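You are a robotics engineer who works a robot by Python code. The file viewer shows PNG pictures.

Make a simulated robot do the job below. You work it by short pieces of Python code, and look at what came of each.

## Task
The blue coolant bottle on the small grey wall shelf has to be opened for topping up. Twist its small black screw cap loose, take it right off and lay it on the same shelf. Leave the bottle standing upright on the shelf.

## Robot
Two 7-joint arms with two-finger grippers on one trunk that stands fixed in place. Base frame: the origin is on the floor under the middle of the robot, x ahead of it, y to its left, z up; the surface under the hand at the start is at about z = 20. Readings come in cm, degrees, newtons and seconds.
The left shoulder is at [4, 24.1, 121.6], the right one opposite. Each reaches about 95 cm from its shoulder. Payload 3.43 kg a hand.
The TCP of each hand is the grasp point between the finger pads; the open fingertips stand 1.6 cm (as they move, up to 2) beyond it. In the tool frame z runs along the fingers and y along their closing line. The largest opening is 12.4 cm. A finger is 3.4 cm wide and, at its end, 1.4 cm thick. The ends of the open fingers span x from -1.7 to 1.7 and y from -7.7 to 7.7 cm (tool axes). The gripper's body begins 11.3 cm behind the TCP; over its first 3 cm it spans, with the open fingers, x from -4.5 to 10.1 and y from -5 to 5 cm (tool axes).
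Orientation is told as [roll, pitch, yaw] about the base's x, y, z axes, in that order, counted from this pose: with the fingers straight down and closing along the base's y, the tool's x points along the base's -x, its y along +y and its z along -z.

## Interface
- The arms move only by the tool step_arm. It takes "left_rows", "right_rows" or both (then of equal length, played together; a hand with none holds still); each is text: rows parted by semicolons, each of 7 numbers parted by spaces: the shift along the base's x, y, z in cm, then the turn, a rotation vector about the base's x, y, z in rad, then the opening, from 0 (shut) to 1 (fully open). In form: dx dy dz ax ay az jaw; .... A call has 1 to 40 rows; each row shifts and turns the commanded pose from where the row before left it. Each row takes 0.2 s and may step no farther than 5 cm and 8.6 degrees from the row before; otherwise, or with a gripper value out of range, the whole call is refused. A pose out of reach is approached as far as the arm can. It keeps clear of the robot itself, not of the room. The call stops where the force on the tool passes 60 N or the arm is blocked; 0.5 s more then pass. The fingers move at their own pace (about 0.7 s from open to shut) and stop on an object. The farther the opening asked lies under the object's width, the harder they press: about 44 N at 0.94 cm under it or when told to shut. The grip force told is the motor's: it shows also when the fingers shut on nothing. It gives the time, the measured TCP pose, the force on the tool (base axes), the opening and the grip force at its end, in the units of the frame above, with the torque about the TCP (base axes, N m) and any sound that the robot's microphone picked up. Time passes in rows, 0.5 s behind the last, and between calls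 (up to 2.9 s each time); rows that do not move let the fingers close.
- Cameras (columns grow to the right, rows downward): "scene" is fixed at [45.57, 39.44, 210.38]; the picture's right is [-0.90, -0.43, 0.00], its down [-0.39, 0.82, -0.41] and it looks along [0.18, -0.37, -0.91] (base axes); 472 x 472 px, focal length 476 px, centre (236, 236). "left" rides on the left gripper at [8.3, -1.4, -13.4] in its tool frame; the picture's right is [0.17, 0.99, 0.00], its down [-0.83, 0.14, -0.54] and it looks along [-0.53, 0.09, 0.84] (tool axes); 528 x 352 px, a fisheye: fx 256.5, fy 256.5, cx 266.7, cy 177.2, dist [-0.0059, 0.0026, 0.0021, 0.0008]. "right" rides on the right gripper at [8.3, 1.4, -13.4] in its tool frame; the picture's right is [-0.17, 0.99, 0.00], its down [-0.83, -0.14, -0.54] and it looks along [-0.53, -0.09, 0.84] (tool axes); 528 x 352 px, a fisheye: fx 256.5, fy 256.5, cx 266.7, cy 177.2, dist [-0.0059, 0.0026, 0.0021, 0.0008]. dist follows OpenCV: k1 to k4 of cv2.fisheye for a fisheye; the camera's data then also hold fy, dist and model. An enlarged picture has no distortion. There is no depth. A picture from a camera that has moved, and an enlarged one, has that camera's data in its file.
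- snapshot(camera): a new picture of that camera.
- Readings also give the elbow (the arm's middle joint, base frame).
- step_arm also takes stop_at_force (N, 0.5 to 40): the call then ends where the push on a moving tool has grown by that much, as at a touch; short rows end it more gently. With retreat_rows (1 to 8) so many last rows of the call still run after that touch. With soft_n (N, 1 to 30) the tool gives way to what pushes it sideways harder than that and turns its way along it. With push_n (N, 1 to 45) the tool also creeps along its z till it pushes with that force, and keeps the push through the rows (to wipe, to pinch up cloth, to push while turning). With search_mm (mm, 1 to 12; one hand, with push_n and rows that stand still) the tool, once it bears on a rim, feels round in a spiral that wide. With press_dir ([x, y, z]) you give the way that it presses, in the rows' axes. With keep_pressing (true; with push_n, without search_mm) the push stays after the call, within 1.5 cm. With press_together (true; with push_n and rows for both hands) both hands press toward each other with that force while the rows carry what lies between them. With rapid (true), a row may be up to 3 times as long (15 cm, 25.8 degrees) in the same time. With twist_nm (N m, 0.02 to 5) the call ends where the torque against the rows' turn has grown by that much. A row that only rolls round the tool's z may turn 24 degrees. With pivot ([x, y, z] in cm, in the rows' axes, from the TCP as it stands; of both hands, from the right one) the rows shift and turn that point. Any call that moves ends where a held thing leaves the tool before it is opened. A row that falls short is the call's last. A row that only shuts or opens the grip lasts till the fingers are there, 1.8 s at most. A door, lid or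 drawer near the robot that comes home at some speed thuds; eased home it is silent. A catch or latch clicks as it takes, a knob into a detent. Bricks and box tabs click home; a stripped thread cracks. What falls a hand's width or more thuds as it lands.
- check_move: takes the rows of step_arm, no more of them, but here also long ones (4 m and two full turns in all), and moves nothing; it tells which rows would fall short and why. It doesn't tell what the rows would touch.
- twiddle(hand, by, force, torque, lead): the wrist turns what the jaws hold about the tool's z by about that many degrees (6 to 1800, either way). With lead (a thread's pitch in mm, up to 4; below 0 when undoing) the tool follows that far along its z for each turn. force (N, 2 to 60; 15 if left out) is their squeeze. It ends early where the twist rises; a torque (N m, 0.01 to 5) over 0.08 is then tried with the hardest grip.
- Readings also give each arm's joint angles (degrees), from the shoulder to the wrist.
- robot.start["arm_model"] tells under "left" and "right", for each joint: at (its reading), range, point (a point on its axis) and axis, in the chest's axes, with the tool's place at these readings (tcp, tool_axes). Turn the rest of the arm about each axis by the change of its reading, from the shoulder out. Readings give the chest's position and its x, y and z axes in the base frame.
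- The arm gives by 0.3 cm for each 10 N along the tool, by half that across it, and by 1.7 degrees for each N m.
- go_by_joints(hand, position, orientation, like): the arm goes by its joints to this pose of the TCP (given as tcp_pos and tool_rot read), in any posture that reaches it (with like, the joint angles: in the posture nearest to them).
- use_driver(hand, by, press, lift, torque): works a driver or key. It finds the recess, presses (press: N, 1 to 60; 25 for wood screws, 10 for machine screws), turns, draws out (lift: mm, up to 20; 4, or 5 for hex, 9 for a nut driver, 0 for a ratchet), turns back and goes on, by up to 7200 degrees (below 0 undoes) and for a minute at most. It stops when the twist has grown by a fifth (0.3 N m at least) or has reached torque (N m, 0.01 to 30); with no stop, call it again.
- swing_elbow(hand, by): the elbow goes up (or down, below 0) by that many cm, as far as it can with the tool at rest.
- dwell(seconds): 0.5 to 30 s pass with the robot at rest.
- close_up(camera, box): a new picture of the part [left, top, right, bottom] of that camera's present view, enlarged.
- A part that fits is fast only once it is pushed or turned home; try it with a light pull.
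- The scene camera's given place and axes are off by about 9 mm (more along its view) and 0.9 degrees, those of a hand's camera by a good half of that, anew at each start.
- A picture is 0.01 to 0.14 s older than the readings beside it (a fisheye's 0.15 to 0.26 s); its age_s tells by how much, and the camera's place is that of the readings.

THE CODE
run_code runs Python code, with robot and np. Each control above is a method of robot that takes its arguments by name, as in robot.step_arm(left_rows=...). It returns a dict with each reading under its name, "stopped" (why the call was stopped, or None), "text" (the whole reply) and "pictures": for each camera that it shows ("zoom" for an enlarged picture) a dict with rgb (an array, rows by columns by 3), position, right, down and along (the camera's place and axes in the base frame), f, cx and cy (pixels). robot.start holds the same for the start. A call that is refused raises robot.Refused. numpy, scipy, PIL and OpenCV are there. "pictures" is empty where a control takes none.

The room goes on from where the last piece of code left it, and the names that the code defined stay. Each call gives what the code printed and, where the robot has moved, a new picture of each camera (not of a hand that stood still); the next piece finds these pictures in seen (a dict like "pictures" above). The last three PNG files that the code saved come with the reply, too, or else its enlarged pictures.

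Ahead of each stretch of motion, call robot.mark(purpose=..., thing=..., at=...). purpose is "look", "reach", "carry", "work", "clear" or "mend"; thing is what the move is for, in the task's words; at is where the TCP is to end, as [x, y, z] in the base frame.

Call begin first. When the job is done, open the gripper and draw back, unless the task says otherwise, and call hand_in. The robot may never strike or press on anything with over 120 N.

Request:
begin()

```text
The code runs in /workdir/runs/start0.
time: 0.0
left_tcp_pos: [30.05, 16.0, 133.92]
left_tool_rot: [-0.2, 0.0, 4.7]
left_contact_force: [-0.1, 0.3, -0.9]
left_torque: [-0.02, -0.03, -0.02]
left_opening: 12.42
left_grasp_force: 0.0
left_joint angles: [134.2, 39.9, -76.6, 108.9, -101.6, 149.4, -152.4]
left_elbow: [25.12, 45.16, 143.26]
right_tcp_pos: [32.75, -9.39, 138.72]
right_tool_rot: [0.1, 0.0, 4.7]
right_contact_force: [-0.6, 0.3, 0.0]
right_torque: [0.03, 0.0, 0.02]
right_opening: 12.42
right_grasp_force: 0.1
right_joint angles: [146.1, 27.8, -91.0, 93.2, -91.5, 141.1, -164.5]
right_elbow: [22.98, -38.34, 149.69]
chest position: [0.01, -0.14, 121.62]
chest axes: [[1.0, 0.0, 0.0], [0.0, 1.0, 0.0], [0.0, 0.0, 1.0]]
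at 0 s; pictures: scene, right, left
```

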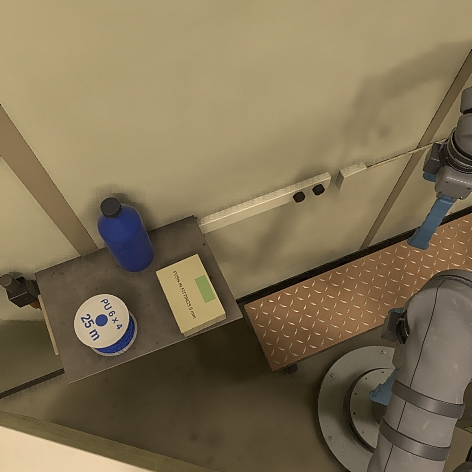

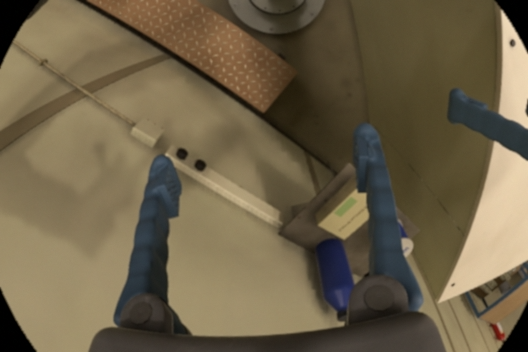

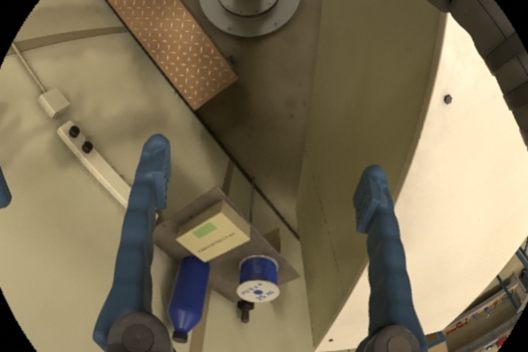

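```python
import json
s=robot.start
print(s.keys())
print(s['arm_model'])
for k,p in s['pictures'].items():
    print(k,{a:b for a,b in p.items() if a!='rgb'})
from PIL import Image
z1=robot.close_up(camera='scene',box=[20,170,260,410])
print(z1['text'])
print({a:b for a,b in z1['pictures']['zoom'].items() if a!='rgb'}, z1['pictures']['zoom']['rgb'].shape)
z2=robot.close_up(camera='left',box=[140,180,312,352])
z3=robot.close_up(camera='right',box=[260,160,440,340])
```

```text
dict_keys(['stopped', 'text', 'time', 'left_tcp_pos', 'left_tool_rot', 'left_contact_force', 'left_torque', 'left_opening', 'left_grasp_force', 'left_joint angles', 'left_elbow', 'right_tcp_pos', 'right_tool_rot', 'right_contact_force', 'right_torque', 'right_opening', 'right_grasp_force', 'right_joint angles', 'right_elbow', 'chest position', 'chest axes', 'pictures', 'arm_model'])
{'left': {'at': [134.23, 39.91, -76.61, 108.87, -101.55, 149.4, -152.42], 'range': [[-66.0, 170.0], [-23.0, 147.0], [-147.0, 147.0], [2.0, 144.0], [-164.0, 164.0], [-164.0, 164.0], [-172.0, 172.0]], 'point': [[4.0, 16.83, 0.0], [4.0, 24.12, 0.0], [10.04, 31.18, 5.88], [25.02, 45.3, 21.47], [27.92, 36.71, 27.88], [30.02, 16.04, 36.84], [30.01, 16.04, 31.34]], 'axis': [[0.0, -1.0, 0.0], [-0.6976, 0.0, 0.7165], [-0.5496, -0.6416, -0.535], [0.7851, -0.1776, -0.5934], [-0.0926, 0.9136, -0.3959], [0.3371, 0.7981, 0.4994], [0.0003, 0.0008, 1.0]], 'slides': [False, False, False, False, False, False, False], 'tcp': [30.01, 16.02, 12.34], 'tool_axes': [[-0.9967, -0.0816, 0.0004], [-0.0816, 0.9967, -0.0008], [-0.0003, -0.0008, -1.0]]}, 'right': {'at': [146.1, 27.77, -90.97, 93.19, -91.53, 141.1, -164.46], 'range': [[-66.0, 170.0], [-23.0, 147.0], [-147.0, 147.0], [2.0, 144.0], [-164.0, 164.0], [-164.0, 164.0], [-172.0, 172.0]], 'point':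 [[4.0, -16.84, 0.0], [4.0, -24.13, 0.0], [9.42, -29.24, 8.07], [22.93, -38.42, 28.08], [27.14, -30.04, 34.01], [32.7, -9.47, 41.6], [32.7, -9.46, 36.1]], 'axis': [[0.0, -1.0, 0.0], [0.83, 0.0, -0.5578], [0.4935, -0.4659, 0.7344], [-0.8255, 0.015, 0.5643], [0.246, 0.9093, 0.3357], [-0.2976, 0.8145, -0.4981], [-0.0001, 0.0025, -1.0]], 'slides': [False, False, False, False, False, False, False], 'tcp': [32.7, -9.41, 17.1], 'tool_axes': [[-0.9968, -0.0794, -0.0001], [-0.0794, 0.9968, 0.0025], [-0.0001, 0.0025, -1.0]]}}
scene {'position': array([ 45.57,  39.44, 210.38]), 'right': array([-0.9021, -0.4316,  0.    ]), 'down': array([-0.3935,  0.8225, -0.4107]), 'along': array([ 0.1773, -0.3705, -0.9118]), 'f': 475.9, 'cx': 236.0, 'cy': 236.0, 'age_s': 0.088}
right {'position': array([ 24.32,  -8.74, 152.12]), 'right': array([0.0863, 0.9963, 0.0022]), 'down': array([ 0.8388, -0.0738,  0.5394]), 'along': array([ 0.5375, -0.0447, -0.8421]), 'f': 256.5, 'cx': 266.7, 'cy': 177.2, 'fy': 256.5, 'dist': array([-0.0059,  0.0026,  0.0021,  0.0008]), 'model': 'fisheye', 'age_s': 0.216}
left {'position': array([ 21.85,  13.9 , 147.37]), 'right': array([-2.464e-01,  9.692e-01, -7.000e-04]), 'down': array([0.8167, 0.2081, 0.5382]), 'along': array([ 0.5218,  0.1321, -0.8428]), 'f': 256.5, 'cx': 266.7, 'cy': 177.2, 'fy': 256.5, 'dist': array([-0.0059,  0.0026,  0.0021,  0.0008]), 'model': 'fisheye', 'age_s': 0.251}
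1.97 times; it has an f, cx and cy of its own
{'position': array([ 45.57,  39.44, 210.38]), 'right': array([-0.9021, -0.4316,  0.    ]), 'down': array([-0.3935,  0.8225, -0.4107]), 'along': array([ 0.1773, -0.3705, -0.9118]), 'f': 936.0, 'cx': 424.8, 'cy': 129.8, 'age_s': 0.088} (472, 472, 3)
at 0 s; pictures: 002_zoom.png, 003_zoom.png, 004_zoom.png
```

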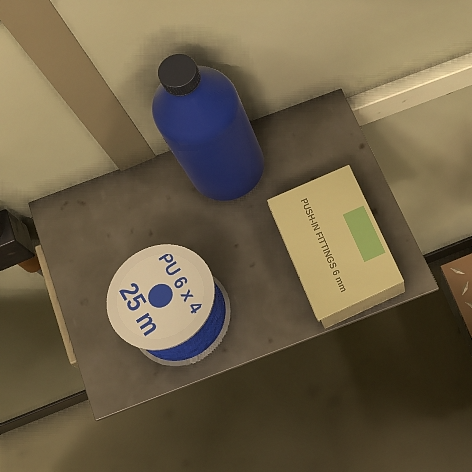

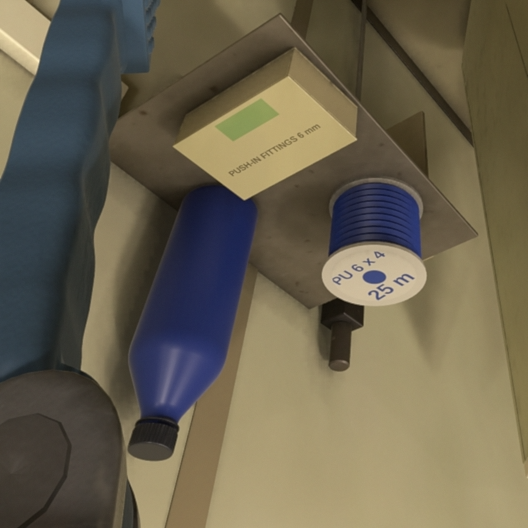

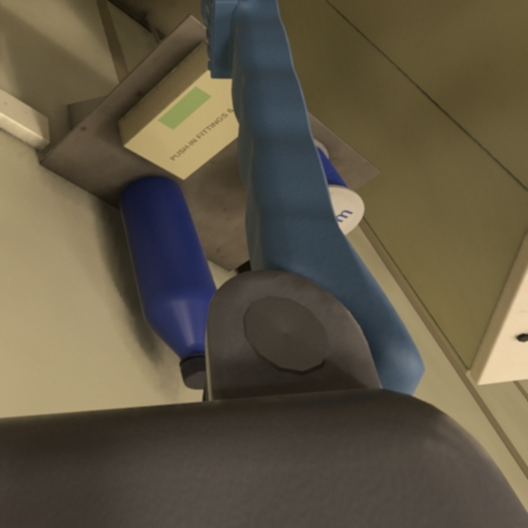

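```python
import cv2
np.set_printoptions(precision=2,suppress=True)
def ray(p,u,v):
    if p.get('model')=='fisheye':
        K=np.array([[p['f'],0,p['cx']],[0,p['fy'],p['cy']],[0,0,1.]])
        x,y=cv2.fisheye.undistortPoints(np.array([[[u,v]]],float),K,np.array(p['dist'],float))[0,0]
    else:
        x=(u-p['cx'])/p['f']; y=(v-p['cy'])/p.get('fy',p['f'])
    d=x*np.array(p['right'])+y*np.array(p['down'])+np.array(p['along'])
    return np.array(p['position'],float),d/np.linalg.norm(d)
def proj(p,X):
    d=np.array(X,float)-p['position']
    c=np.array([d@p['right'],d@p['down'],d@p['along']])
    if p.get('model')=='fisheye':
        K=np.array([[p['f'],0,p['cx']],[0,p['fy'],p['cy']],[0,0,1.]])
        return cv2.fisheye.distortPoints(np.array([[c[:2]/c[2]]]),K,np.array(p['dist'],float))[0,0]
    return np.array([p['cx']+p['f']*c[0]/c[2],p['cy']+p.get('fy',p['f'])*c[1]/c[2]])
def tri(*obs):
    A=np.zeros((3,3));b=np.zeros(3);R=[]
    for p,u,v in obs:
        o,d=ray(p,u,v);M=np.eye(3)-np.outer(d,d);A+=M;b+=M@o;R.append((o,M))
    X=np.linalg.solve(A,b)
    return X,np.array([np.linalg.norm(M@(X-o)) for o,M in R])
def onz(p,u,v,z):
    o,d=ray(p,u,v);return o+d*(z-o[2])/d[2]
S=z1['pictures']['zoom'];L=z2['pictures']['zoom'];Rr=z3['pictures']['zoom']
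print({a:b for a,b in L.items() if a!='rgb'})
print('shelf front near',tri((S,438,289),(L,280,14),(Rr,193,15)))
print('shelf back near',tri((S,341,89),(Rr,40,163)))
print('shelf front far',tri((S,97,419),(L,478,234),(Rr,380,172)))
print('shelf back far',tri((S,29,203),(L,311,309)))
print('spool top',tri((S,161,295),(L,374,277)))
print('cap top',tri((S,178,71),(L,151,451)))
print('box a',tri((S,267,199),(L,245,200),(Rr,184,180)))
print('box b',tri((S,349,165),(L,173,146),(Rr,123,146)))
print('box c',tri((S,404,281),(L,290,76)))
print('box d',tri((S,318,320),(L,357,139)))
```

```text
{'position': array([ 21.85,  13.9 , 147.37]), 'right': array([-0.25,  0.97, -0.  ]), 'down': array([0.82, 0.21, 0.54]), 'along': array([ 0.52,  0.13, -0.84]), 'f': 587.8, 'cx': 394.8, 'cy': -6.7, 'age_s': 0.251}
shelf front near (array([57.69, 10.98, 96.44]), array([1.22, 0.96, 0.82]))
shelf back near (array([81.81, -9.18, 94.56]), array([1.01, 1.01]))
shelf front far (array([87.53, 42.3 , 96.27]), array([1.44, 1.08, 1.37]))
shelf back far (array([108.25,  23.95,  98.96]), array([0.92, 0.92]))
spool top (array([ 83.51,  27.91, 108.14]), array([0.8, 0.8]))
cap top (array([ 88.2 ,   8.9 , 124.81]), array([0.72, 0.72]))
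box a (array([ 81.08,  10.92, 101.56]), array([1.32, 1.15, 1.23]))
box b (array([ 73.98,   2.38, 101.54]), array([1.4 , 1.17, 1.22]))
box c (array([ 60.38,  13.88, 103.58]), array([0.67, 0.67]))
box d (array([ 67.43,  22.12, 103.26]), array([0.77, 0.77]))
at 0 s; pictures: none, as the robot has not moved
```

```python
def zoom(cam,box):
    r=robot.close_up(camera=cam,box=box); return r['pictures']['zoom']
Sb=zoom('scene',[80,190,170,280])
Sh=zoom('scene',[332,130,472,270])
Sl=zoom('scene',[0,236,236,472])
```

```text
at 0 s; pictures: 005_zoom.png, 006_zoom.png, 007_zoom.png
```

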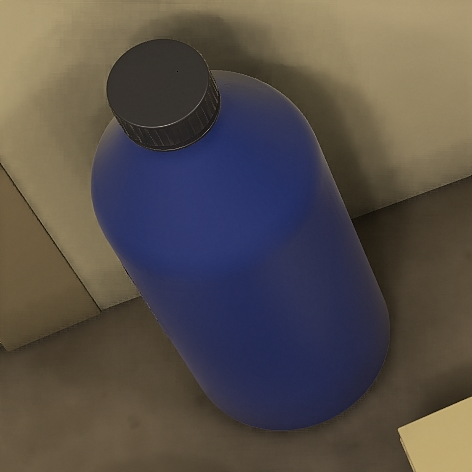

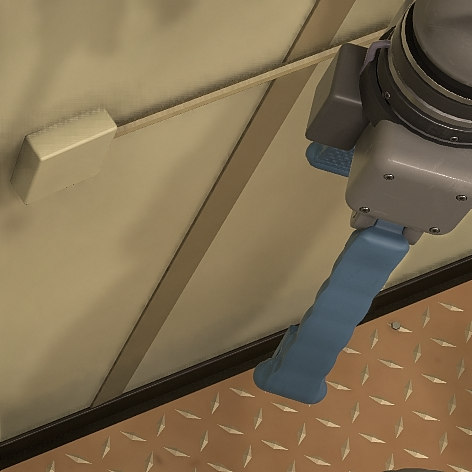

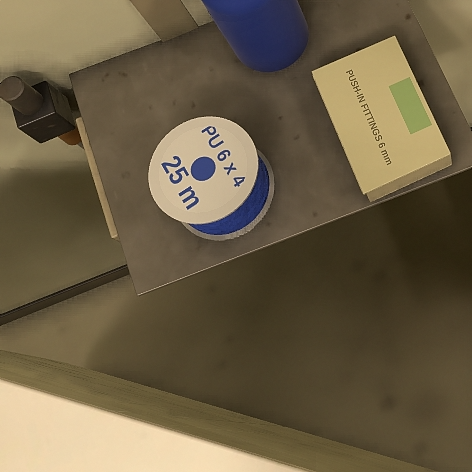

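```python
P0={k:robot.start['pictures'][k] for k in ['scene','left','right']}
for k in P0:
    im=Image.fromarray(P0[k]['rgb']); im.resize((im.width*2,im.height*2),Image.LANCZOS).save(f'up_{k}.png')
```

```text
at 0 s; pictures: up_scene.png, up_left.png, up_right.png
```

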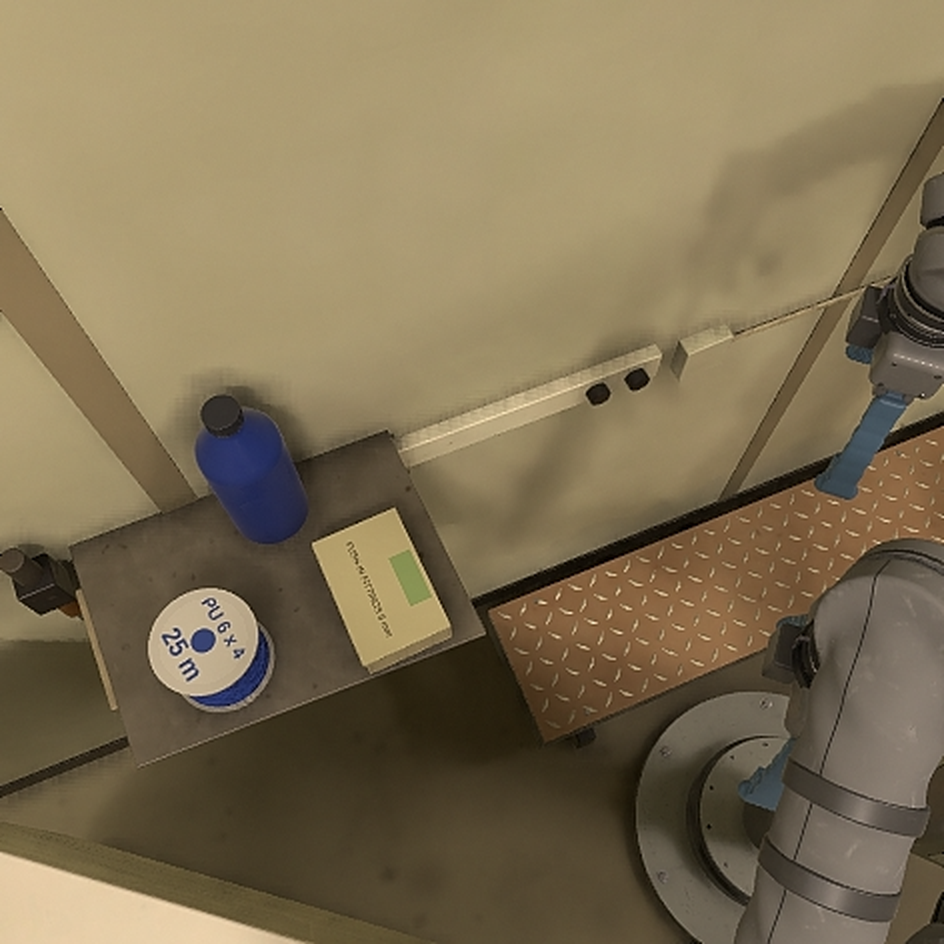

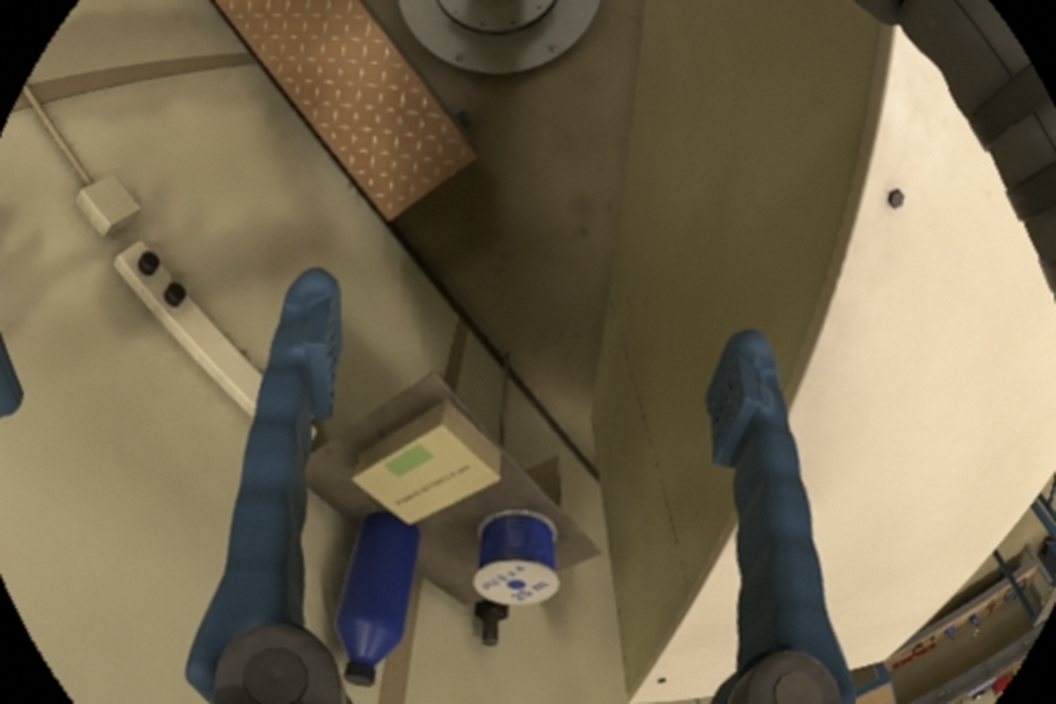

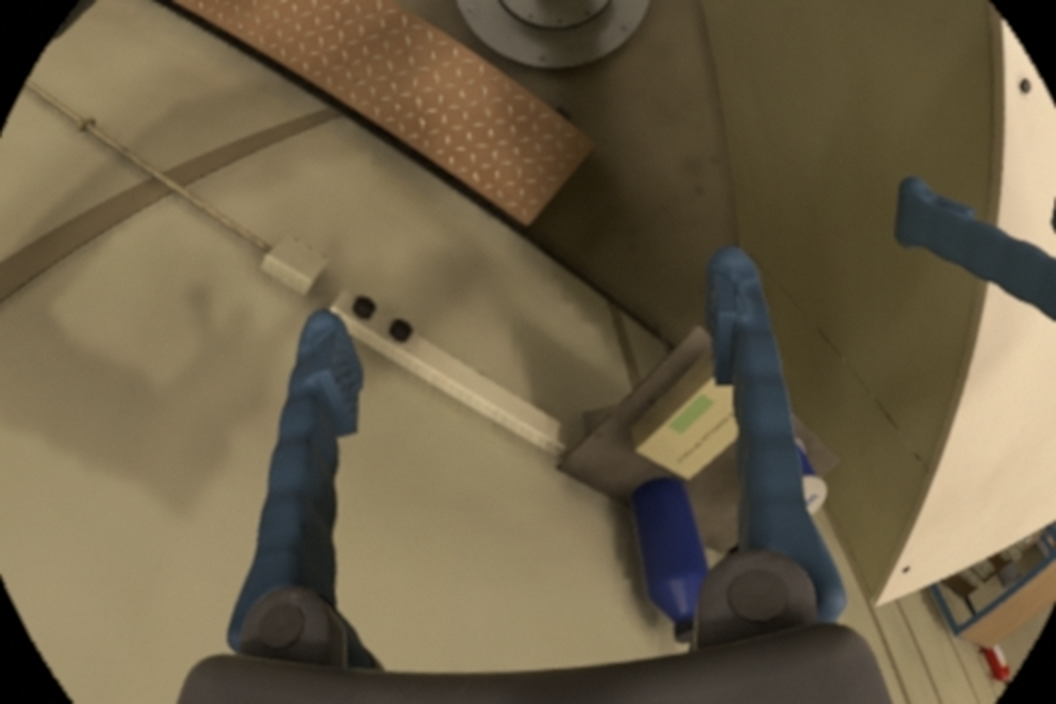

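```python
from scipy.spatial.transform import Rotation as Ro
from scipy.optimize import least_squares
PS,PL,PR=P0['scene'],P0['left'],P0['right']
for p in (PS,S,Sb,Sh,Sl): p['cam']='scene'
for p in (PL,L): p['cam']='left'
for p in (PR,Rr): p['cam']='right'
def h(p,u,v): return (p,u/2,v/2)
OBS={
'sh_fn':[(S,438,289),(L,280,14),(Rr,193,15)],
'sh_bn':[(S,341,89),(Rr,40,163)],
'sh_ff':[(S,97,419),(L,478,234),(Rr,380,172)],
'sh_bf':[(S,29,203),(L,311,309)],
'spool':[(S,161,295),(L,374,277)],
'cap':[(Sb,158,83),(L,151,451)],
'boxa':[(S,267,199),(L,245,200),(Rr,184,180)],
'boxb':[(S,349,165),(L,173,146),(Rr,123,146)],
'boxc':[(S,404,281),(L,290,76)],
'boxd':[(S,318,320),(L,357,139)],
'plug1':[h(PS,637,379),h(PL,148,263),h(PR,364,307)],
'plug2':[h(PS,598,394),h(PL,174,294),h(PR,401,330)],
'bench1':[h(PS,546,742),h(PL,476,157),h(PR,594,146)],
'bench2':[h(PS,488,612),h(PL,389,220),h(PR,528,225)],
'bolt1':[h(PL,896,198),h(PR,1025,86)],
'bolt2':[h(PL,661,680),h(PR,906,569)],
'reg':[(Sl,11,89),(L,339,365)],
}
# correction: rotation (cam axes) + shift (cam axes)
CORR={c:np.zeros(6) for c in ['scene','left','right']}
def corr(p,c=None):
    c=CORR[p['cam']] if c is None else c
    A=np.array([p['right'],p['down'],p['along']]).T
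    A2=A@Ro.from_rotvec(c[:3]).as_matrix()
    q=dict(p);q['right'],q['down'],q['along']=A2.T;q['position']=p['position']+A@c[3:]
    return q
SIG={'scene':np.array([.009]*3+[.55,.55,.9]),'left':np.array([.0055]*3+[.3]*3),'right':np.array([.0055]*3+[.3]*3)}
def bundle(OBS,extra=None):
    names=list(OBS);cams=list(CORR)
    x0=np.concatenate([np.zeros(18)]+[tri(*OBS[n])[0] for n in names])
    def res(x):
        r=[];C={c:x[6*i:6*i+6] for i,c in enumerate(cams)}
        X={n:x[18+3*i:21+3*i] for i,n in enumerate(names)}
        for c in cams:r+=list(C[c]/SIG[c])
        for n in names:
            for p,u,v in OBS[n]:
                r+=list((proj(corr(p,C[p['cam']]),X[n])-[u,v])/(max(0.8,p['f']/500)))
        if extra:r+=extra(X,C)
        return np.array(r)
    o=least_squares(res,x0,loss='soft_l1',f_scale=2.)
    for i,c in enumerate(cams):CORR[c]=o.x[6*i:6*i+6]
    return {n:o.x[18+3*i:21+3*i] for i,n in enumerate(names)},o
def extra(X,C):
    r=[(X[n][2]-X['sh_fn'][2])/.15 for n in ['sh_bn','sh_ff','sh_bf']]
    r+=[(X[n][2]-X['boxa'][2])/.1 for n in ['boxb','boxc','boxd']]
    return r
X,o=bundle(OBS,extra)
print(o.cost)
for c in CORR:print(c,np.degrees(CORR[c][:3]),CORR[c][3:])
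for n in X:print(n,X[n])
zt=X['bolt1'][2]
for uv in [(1000,20),(997,200),(960,380),(877,603)]: print('cab edge R',onz(corr(PR),uv[0]/2,uv[1]/2,zt))
for uv in [(0,377),(300,472)]: print('cab edge S',onz(corr(Sl),*uv,zt))
```

```text
11.270345825170924
scene [ 0.8  -0.05  0.68] [ 0.08  0.08 -0.23]
left [0.29 0.06 0.44] [-0.14 -0.33  0.35]
right [-0.12  0.47 -0.23] [ 0.14  0.3  -0.34]
sh_fn [57.73 10.77 96.8 ]
sh_bn [81.38 -9.11 96.77]
sh_ff [87.52 41.85 96.76]
sh_bf [110.65  22.8   96.81]
spool [ 84.89  27.08 106.67]
cap [ 89.78   7.6  123.56]
boxa [ 81.25  10.64 101.72]
boxb [ 74.14   2.09 101.71]
boxc [ 61.36  12.97 101.73]
boxd [ 68.44  21.31 101.72]
plug1 [ 54.12 -34.29  91.06]
plug2 [ 58.3  -29.68  91.06]
bench1 [46.68  6.11 21.85]
bench2 [ 67.25 -12.57  22.29]
bolt1 [ 21.28  46.41 109.76]
bolt2 [107.95  59.94 111.43]
reg [112.11  28.07 103.55]
cab edge R [ 14.88  40.87 109.76]
cab edge R [ 35.25  44.36 109.76]
cab edge R [ 61.    48.14 109.76]
cab edge R [124.58  61.34 109.76]
cab edge S [ 90.84  54.01 109.76]
cab edge S [ 59.78  48.82 109.76]
at 0 s; pictures: none, as the robot has not moved
```

```python
zs=96.8
c=corr(Sb)
pts=[onz(c,u,v,zs+0.2) for u,v in [(218,404),(240,422),(280,431),(320,423),(355,401),(380,369),(390,335)]]
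def fitc(pts):
    P=np.array(pts)[:,:2]
    o=least_squares(lambda x:np.linalg.norm(P-x[:2],axis=1)-x[2],[*P.mean(0),4]);return o.x,o.fun
print(fitc(pts))
print('cap',fitc([onz(c,u,v,123.56) for u,v in [(106,88),(160,39),(210,78),(155,126)]]))
w=[onz(c,u,v,zs) for u,v in [(353,220),(471,175),(105,309),(140,296)]]
print(w)
Lb=zoom('left',[150,245,230,352]);Lb['cam']='left'
Rb=zoom('right',[295,230,375,330]);Rb['cam']='right'
print(Lb['rgb'].shape,Rb['rgb'].shape)
```

```text
(array([89.82,  7.45,  4.83]), array([-0.07,  0.05,  0.05, -0.01, -0.06, -0.02,  0.05]))
cap (array([89.79,  7.6 ,  2.01]), array([ 0.04, -0.04,  0.04, -0.04]))
[array([90.32,  0.45, 96.8 ]), array([86.11, -4.3 , 96.8 ]), array([99.11,  9.92, 96.8 ]), array([97.9 ,  8.58, 96.8 ])]
(528, 528, 3) (528, 528, 3)
at 0 s; pictures: 008_zoom.png, 009_zoom.png
```

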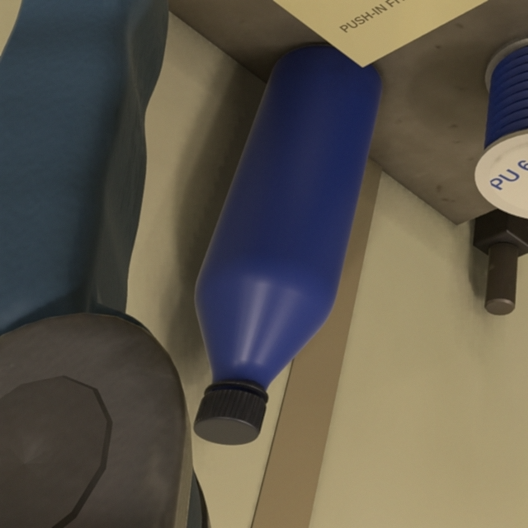

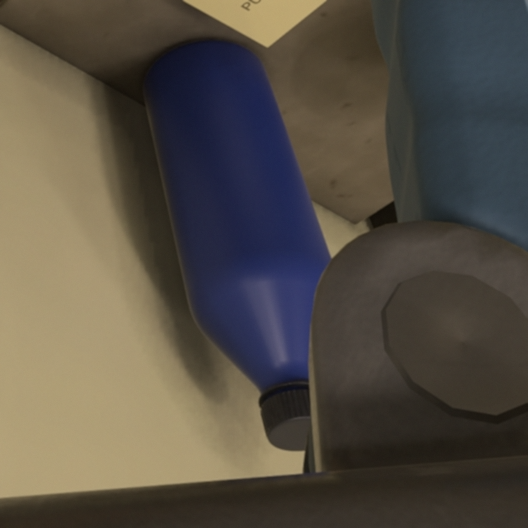

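```python
AM=robot.start['arm_model'];CH=np.array(robot.start['chest position'])
def fk(hand,q):
    m=AM[hand];R=np.eye(3);t=np.zeros(3);pts=[]
    for i in range(7):
        a=np.array(m['axis'][i]);a/=np.linalg.norm(a);p=np.array(m['point'][i])
        pts.append(R@p+t+CH)
        Ri=Ro.from_rotvec(a*np.radians(q[i]-m['at'][i])).as_matrix()
        t=t+R@(p-Ri@p);R=R@Ri
    return R@np.array(m['tcp'])+t+CH,R@np.array(m['tool_axes']).T,np.array(pts)
R0=np.diag([-1.,1,-1])
def rpy2R(r):return Ro.from_euler('xyz',r,degrees=True).as_matrix()@R0
def R2rpy(R):return Ro.from_matrix(R@R0.T).as_euler('xyz',degrees=True)
def ik(hand,p,R,q0,w=0.01,elbow=None):
    rg=np.array(AM[hand]['range']);q0=np.clip(np.array(q0,float),rg[:,0]+.01,rg[:,1]-.01)
    def f(q):
        P,Q,pts=fk(hand,q)
        r=[P-p,np.degrees(Ro.from_matrix(Q@R.T).as_rotvec()),w*(q-q0)]
        if elbow is not None:r.append(0.05*(pts[3]-elbow))
        return np.concatenate(r)
    o=least_squares(f,q0,bounds=(rg[:,0],rg[:,1]));return o.x,np.linalg.norm(o.fun[:6])
def side(yaw,pitch=0):
    y,p=np.radians([yaw,pitch]);z=np.array([np.cos(y)*np.cos(p),np.sin(y)*np.cos(p),-np.sin(p)])
    x=np.array([np.cos(y)*np.sin(p),np.sin(y)*np.sin(p),np.cos(p)]);return np.array([x,np.cross(z,x),z]).T
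def fmt(rows):return '; '.join(' '.join(f'{v:.4f}' for v in r) for r in rows)
st=dict(robot.start)
qL=st['left_joint angles'];pL=np.array(st['left_tcp_pos']);RL=rpy2R(st['left_tool_rot'])
B=np.array([89.8,7.5,110.])
Rg=side(-30)
rv=Ro.from_matrix(Rg@RL.T).as_rotvec();print(rv,np.degrees(np.linalg.norm(rv)),R2rpy(Rg))
pre=B-14*Rg[:,2]
q=qL
for s in np.linspace(0,1,11):
    q,e=ik('left',pL+(pre-pL)*s,Ro.from_rotvec(rv*s).as_matrix()@RL,q)
    print(round(s,1),q,round(e,2),fk('left',q)[2][3],fk('left',q)[2][5])
n=25
rows=[[*((pre-pL)/n),*(rv/n),1]]*n+[[*(3.5*Rg[:,2]),0,0,0,1]]*4
r=robot.check_move(left_rows=fmt(rows));print(r)
# heights on the bottle
def onaxis(p,u,v,xy):
    o,d=ray(p,u,v);t=(np.array(xy)-o[:2])@d[:2]/(d[:2]@d[:2]);P=o+t*d;return P[2],np.linalg.norm(P[:2]-xy)
for uv in [(195,292),(334,308),(213,383),(267,391),(205,392),(194,425),(260,432)]:print(uv,onaxis(corr(Lb),*uv,B[:2]))
```

```text
solution.py:74: UserWarning: Gimbal lock detected. Setting third angle to zero since it is not possible to uniquely determine all angles.
[-1.92  0.43  1.87] 155.5158476974552 [-150.   90.    0.]
0.0 [ 134.13   40.18  -76.54  108.99 -101.57  149.34 -152.46] 0.0 [ 24.99  45.3  142.98] [ 30.05  16.09 158.42]
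0.1 [ 122.55   44.67  -70.9   107.73  -99.48  138.75 -138.08] 0.01 [ 27.16  47.64 137.61] [ 35.41  20.67 155.55]
0.2 [ 111.74   48.83  -65.77  106.64  -96.99  126.71 -125.41] 0.01 [ 27.92  49.69 132.53] [ 39.85  25.09 151.77]
0.3 [ 101.19   52.43  -61.01  105.8   -94.18  113.29 -113.81] 0.01 [ 27.74  51.35 127.85] [ 43.39  29.02 147.19]
0.4 [  90.68   55.16  -56.6   105.21  -91.32   98.65 -102.8 ] 0.01 [ 27.04  52.56 123.61] [ 46.13  32.17 141.97]
0.5 [ 80.3   56.65 -52.58 104.72 -88.95  83.1  -91.9 ] 0.01 [ 26.21  53.22 119.75] [ 48.22  34.29 136.32]
0.6 [ 70.45  56.47 -49.11 104.06 -87.99  67.17 -80.43] 0.01 [ 25.61  53.22 116.12] [ 49.84  35.21 130.47]
0.7 [ 61.89  54.31 -46.53 102.82 -89.82  51.5  -67.29] 0.01 [ 25.49  52.41 112.58] [ 51.23  34.86 124.68]
0.8 [ 55.07  49.97 -44.76 100.51 -97.14  37.19 -50.29] 0.01 [ 25.97  50.62 108.99] [ 52.64  33.25 119.19]
0.9 [  47.27   40.97  -38.21   96.54 -116.27   29.88  -29.11] 0.02 [ 26.92  46.54 103.8 ] [ 54.31  30.49 114.24]
1.0 [  40.14   25.95  -26.4    90.27 -138.87   29.9   -14.99] 0.02 [27.77 38.77 97.78] [ 56.47  26.76 110.01]
{'stopped': None, 'text': 'every row is in reach', 'every row is in reach': '', 'pictures': {}}
(195, 292) (np.float64(116.10046202179214), np.float64(4.709428180252044))
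(334, 308) (np.float64(115.70051087221384), np.float64(4.952446398587029))
(213, 383) (np.float64(121.15046395399578), np.float64(1.6547092722848198))
(267, 391) (np.float64(121.16925085026627), np.float64(1.8569667146760427))
(205, 392) (np.float64(121.70748128255896), np.float64(1.968942179023975))
(194, 425) (np.float64(123.51745218006394), np.float64(1.9960559315751938))
(260, 432) (np.float64(123.42394312035606), np.float64(2.096319723422536))
at 0 s; pictures: scene
```

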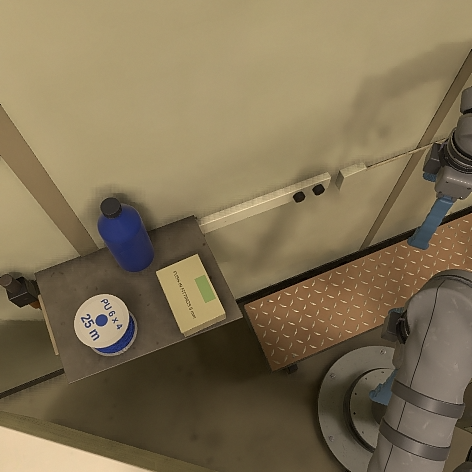

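```python
import warnings;warnings.filterwarnings('ignore')
def swivel(hand,pts):
    s,e,w=pts[1],pts[3],pts[5];a=(w-s)/np.linalg.norm(w-s)
    up=np.array([0,0,1.])-a*a[2];up/=np.linalg.norm(up);out=np.cross(up,a)*(1 if hand=='left' else -1)
    return np.degrees(np.arctan2((e-s)@up,(e-s)@out))
def iks(hand,p,R,sw,n=14,seed=0):
    rg=np.array(AM[hand]['range']);rng=np.random.default_rng(seed);out=[]
    def f(q):
        P,Q,pts=fk(hand,q)
        return np.concatenate([P-p,np.degrees(Ro.from_matrix(Q@R.T).as_rotvec()),[.3*(swivel(hand,pts)-sw)]])
    for i in range(n):
        q0=np.array([100,30,-70,80,0,0,0.]);q0[4:]=rng.uniform(rg[4:,0],rg[4:,1])
        o=least_squares(f,q0,bounds=(rg[:,0],rg[:,1]),max_nfev=60)
        if o.cost<.01 and not any(np.abs(o.x-x).max()<3 for x in out):out.append(o.x)
    return out
for name,p,R in [('pre',pre,Rg),('grasp',B,Rg),('work',np.array([56,-5,117.]),side(-45))]:
    for sw in [-90,-60,0,20,40]:
        for q in iks('left',p,R,sw,n=8):print(name,sw,q.round(0),fk('left',q)[2][3])
```

```text
pre -90 [  35.    2.    2.   90. -146.   55.  -52.] [27.51 25.22 93.37]
pre -60 [  38.   22.  -20.   90. -139.   34.  -23.] [27.56 36.49 96.32]
pre 0 [ 77.  46. -89.  90. -32. -20. -56.] [ 31.17  47.95 115.35]
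pre 0 [ 77.  46. -89.  90. 138.  20. 114.] [ 31.17  47.94 115.34]
pre 20 [  95.   43. -117.   90.  -41.  -32.  -25.] [ 32.9   46.68 122.86]
pre 20 [  95.   42. -117.   90.  122.   32.  139.] [ 32.9   46.68 122.85]
pre 40 [ 109.   34. -140.   90.  -39.  -46.   -4.] [ 34.56  42.85 129.47]
pre 40 [ 109.   34. -140.   90.  118.   46.  152.] [ 34.57  42.85 129.46]
grasp -90 [  55.   -3.   -2.   51. -129.   36.  -65.] [ 35.88  21.89 103.42]
grasp -90 [ 55.  -3.  -2.  51.  69. -36. 133.] [ 35.88  21.89 103.41]
grasp -60 [  59.    9.  -30.   51. -110.   21.  -49.] [ 36.57  28.   105.04]
grasp -60 [ 59.   9. -30.  51.  81. -21. 142.] [ 36.57  27.99 105.03]
grasp 0 [ 80.  21. -91.  51. -85. -11.  -4.] [ 38.85  34.   115.5 ]
grasp 0 [ 80.  21. -91.  51.  89.  11. 171.] [ 38.85  33.99 115.49]
grasp 20 [  89.   19. -112.   51.  -70.  -21.    4.] [ 39.54  33.21 119.64]
grasp 40 [  96.   15. -132.   51.  -57.  -31.   15.] [ 40.05  31.04 123.27]
work -60 [  34.   16.  -34.  127.   41.  -60. -149.] [26.01 32.27 93.36]
work 0 [ 85.  40. -93. 127.   3. -49. -73.] [ 33.81  45.34 118.92]
work 20 [ 106.   36. -117.  127.   -6.  -55.  -46.] [ 34.44  43.23 129.01]
work 40 [ 122.   26. -135.  127.  -10.  -64.  -21.] [ 33.85  37.98 137.89]
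at 0 s; pictures: none, as the robot has not moved
```

```python
qg=np.array([95,43,-117,90,-41,-32,-25.])
for s in np.linspace(0,1,11):
    P,Q,pts=fk('left',np.array(qL)*(1-s)+qg*s)
    print(round(s,1),'tcp',P,'elbow',pts[3],'wrist',pts[5],'cam',P+Q@[10,0,-12],round(np.linalg.norm(P-(pL+(pre-pL)*s)),1))
print(rpy2R([0,90,150]),Rg,rpy2R([180,90,-30]))
```

```text
0.0 tcp [ 30.03  15.88 133.94] elbow [ 25.04  45.15 143.08] wrist [ 30.03  15.89 158.44] cam [ 20.07  15.06 145.94] 0.1
0.1 tcp [ 35.85  13.18 131.3 ] elbow [ 26.53  45.28 141.37] wrist [ 35.08  16.26 155.59] cam [ 25.63  12.9  143.11] 2.9
0.2 tcp [ 41.18  10.   128.61] elbow [ 27.88  45.42 139.55] wrist [ 39.77  16.81 152.1 ] cam [ 30.96  10.33 140.41] 5.9
0.3 tcp [ 46.21   6.76 126.12] elbow [ 29.08  45.58 137.64] wrist [ 44.03  17.54 148.01] cam [ 36.21   7.73 138.08] 9.0
0.4 tcp [ 51.16   3.95 123.94] elbow [ 30.12  45.74 135.63] wrist [ 47.78  18.44 143.41] cam [ 41.56   5.6  136.16] 11.6
0.5 tcp [ 56.22   2.05 122.01] elbow [ 30.99  45.91 133.56] wrist [ 50.94  19.52 138.35] cam [ 47.12   4.47 134.48] 13.4
0.6 tcp [ 61.43   1.48 120.12] elbow [ 31.68  46.1  131.44] wrist [ 53.45  20.78 132.94] cam [ 52.79   4.79 132.7 ] 13.9
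0.7 tcp [ 66.62   2.54 118.02] elbow [ 32.21  46.29 129.27] wrist [ 55.28  22.19 127.26] cam [ 58.21   6.79 130.47] 12.9
0.8 tcp [ 71.41   5.33 115.51] elbow [ 32.55  46.5  127.09] wrist [ 56.4   23.77 121.41] cam [ 62.83  10.46 127.52] 10.0
0.9 tcp [ 75.32   9.76 112.55] elbow [ 32.71  46.71 124.89] wrist [ 56.78  25.51 115.49] cam [ 66.08  15.46 123.78] 5.5
1.0 tcp [ 77.84  15.45 109.26] elbow [ 32.7   46.93 122.71] wrist [ 56.44  27.38 109.61] cam [ 67.49  21.26 119.43] 1.2
[[ 0.   -0.5   0.87]
 [-0.   -0.87 -0.5 ]
 [ 1.    0.   -0.  ]] [[ 0.   -0.5   0.87]
 [-0.   -0.87 -0.5 ]
 [ 1.    0.   -0.  ]] [[-0.   -0.5   0.87]
 [ 0.   -0.87 -0.5 ]
 [ 1.    0.    0.  ]]
at 0 s; pictures: none, as the robot has not moved
```

```python
B=np.array([89.8,7.5,110.5]);pre=B-14*Rg[:,2]
robot.mark(purpose='reach',thing='blue coolant bottle',at=B.tolist())
r=robot.go_by_joints(hand='left',position=pre.round(2).tolist(),orientation=[-150,90,0],like=qg.tolist())
print(r['text']);st.update(r)
```

```text
time: 4.7
left_tcp_pos: [77.59, 14.56, 110.53]
left_tool_rot: [-97.8, 89.8, 52.1]
left_contact_force: [-0.1, -0.3, -0.4]
left_torque: [-0.01, 0.04, 0.03]
left_opening: 12.42
left_grasp_force: 0.0
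left_joint angles: [93.2, 43.4, -112.6, 90.4, -40.9, -29.7, -28.9]
left_elbow: [32.73, 47.16, 121.68]
right_tcp_pos: [32.75, -9.39, 138.72]
right_tool_rot: [0.1, 0.0, 4.7]
right_contact_force: [0.6, 0.5, -0.2]
right_torque: [-0.01, 0.0, 0.03]
right_opening: 12.42
right_grasp_force: 0.0
right_joint angles: [146.1, 27.8, -91.0, 93.2, -91.5, 141.1, -164.5]
right_elbow: [22.98, -38.34, 149.69]
chest position: [0.01, -0.14, 121.62]
chest axes: [[1.0, 0.0, 0.0], [0.0, 1.0, 0.0], [0.0, 0.0, 1.0]]
at 5 s; pictures: scene, left
```

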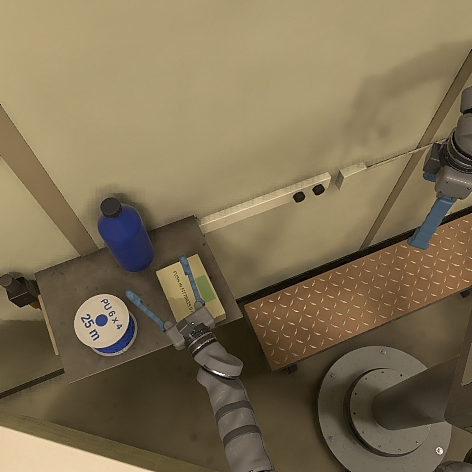

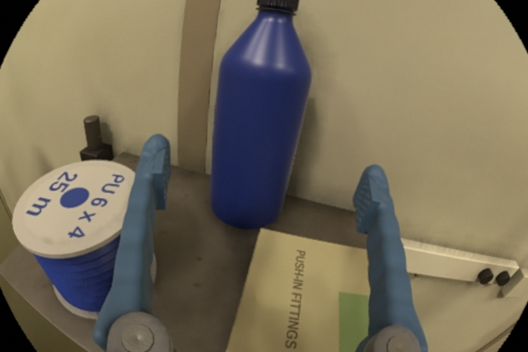

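```python
PL1=seen['left'];PL1['cam']='left'
def up(p,name,k=2):
    im=Image.fromarray(p['rgb']); im.resize((im.width*k,im.height*k),Image.LANCZOS).save(name)
up(PL1,'a.png',3)
S1=zoom('scene',[110,230,230,350]);S1['cam']='scene';up(S1,'b.png')
L1=zoom('left',[150,0,390,240]);L1['cam']='left';up(L1,'c.png')
for n in X: print(n,(proj(corr(PL1),X[n])*3).round(0))
def pose(hand): return np.array(st[hand+'_tcp_pos']),rpy2R(st[hand+'_tool_rot'])
p,R=pose('left')
for sgn in (1,-1): print(proj(corr(S1),p+R@[0,sgn*6.95,1.6])*2)
```

```text
sh_fn [1205. 1324.]
sh_bn [1113.  651.]
sh_ff [-12. 823.]
sh_bf [371. 459.]
spool [228. 596.]
cap [858. -25.]
boxa [805. 692.]
boxb [1122.  754.]
boxc [1178. 1272.]
boxd [ 671. 1235.]
plug1 [1518.  836.]
plug2 [1467.  831.]
bench1 [ 883. 1381.]
bench2 [ 922. 1167.]
bolt1 [782. -38.]
bolt2 [-233.  352.]
reg [275. 358.]
[533.46 211.76]
[112.24 474.5 ]
at 5 s; pictures: a.png, b.png, c.png
```

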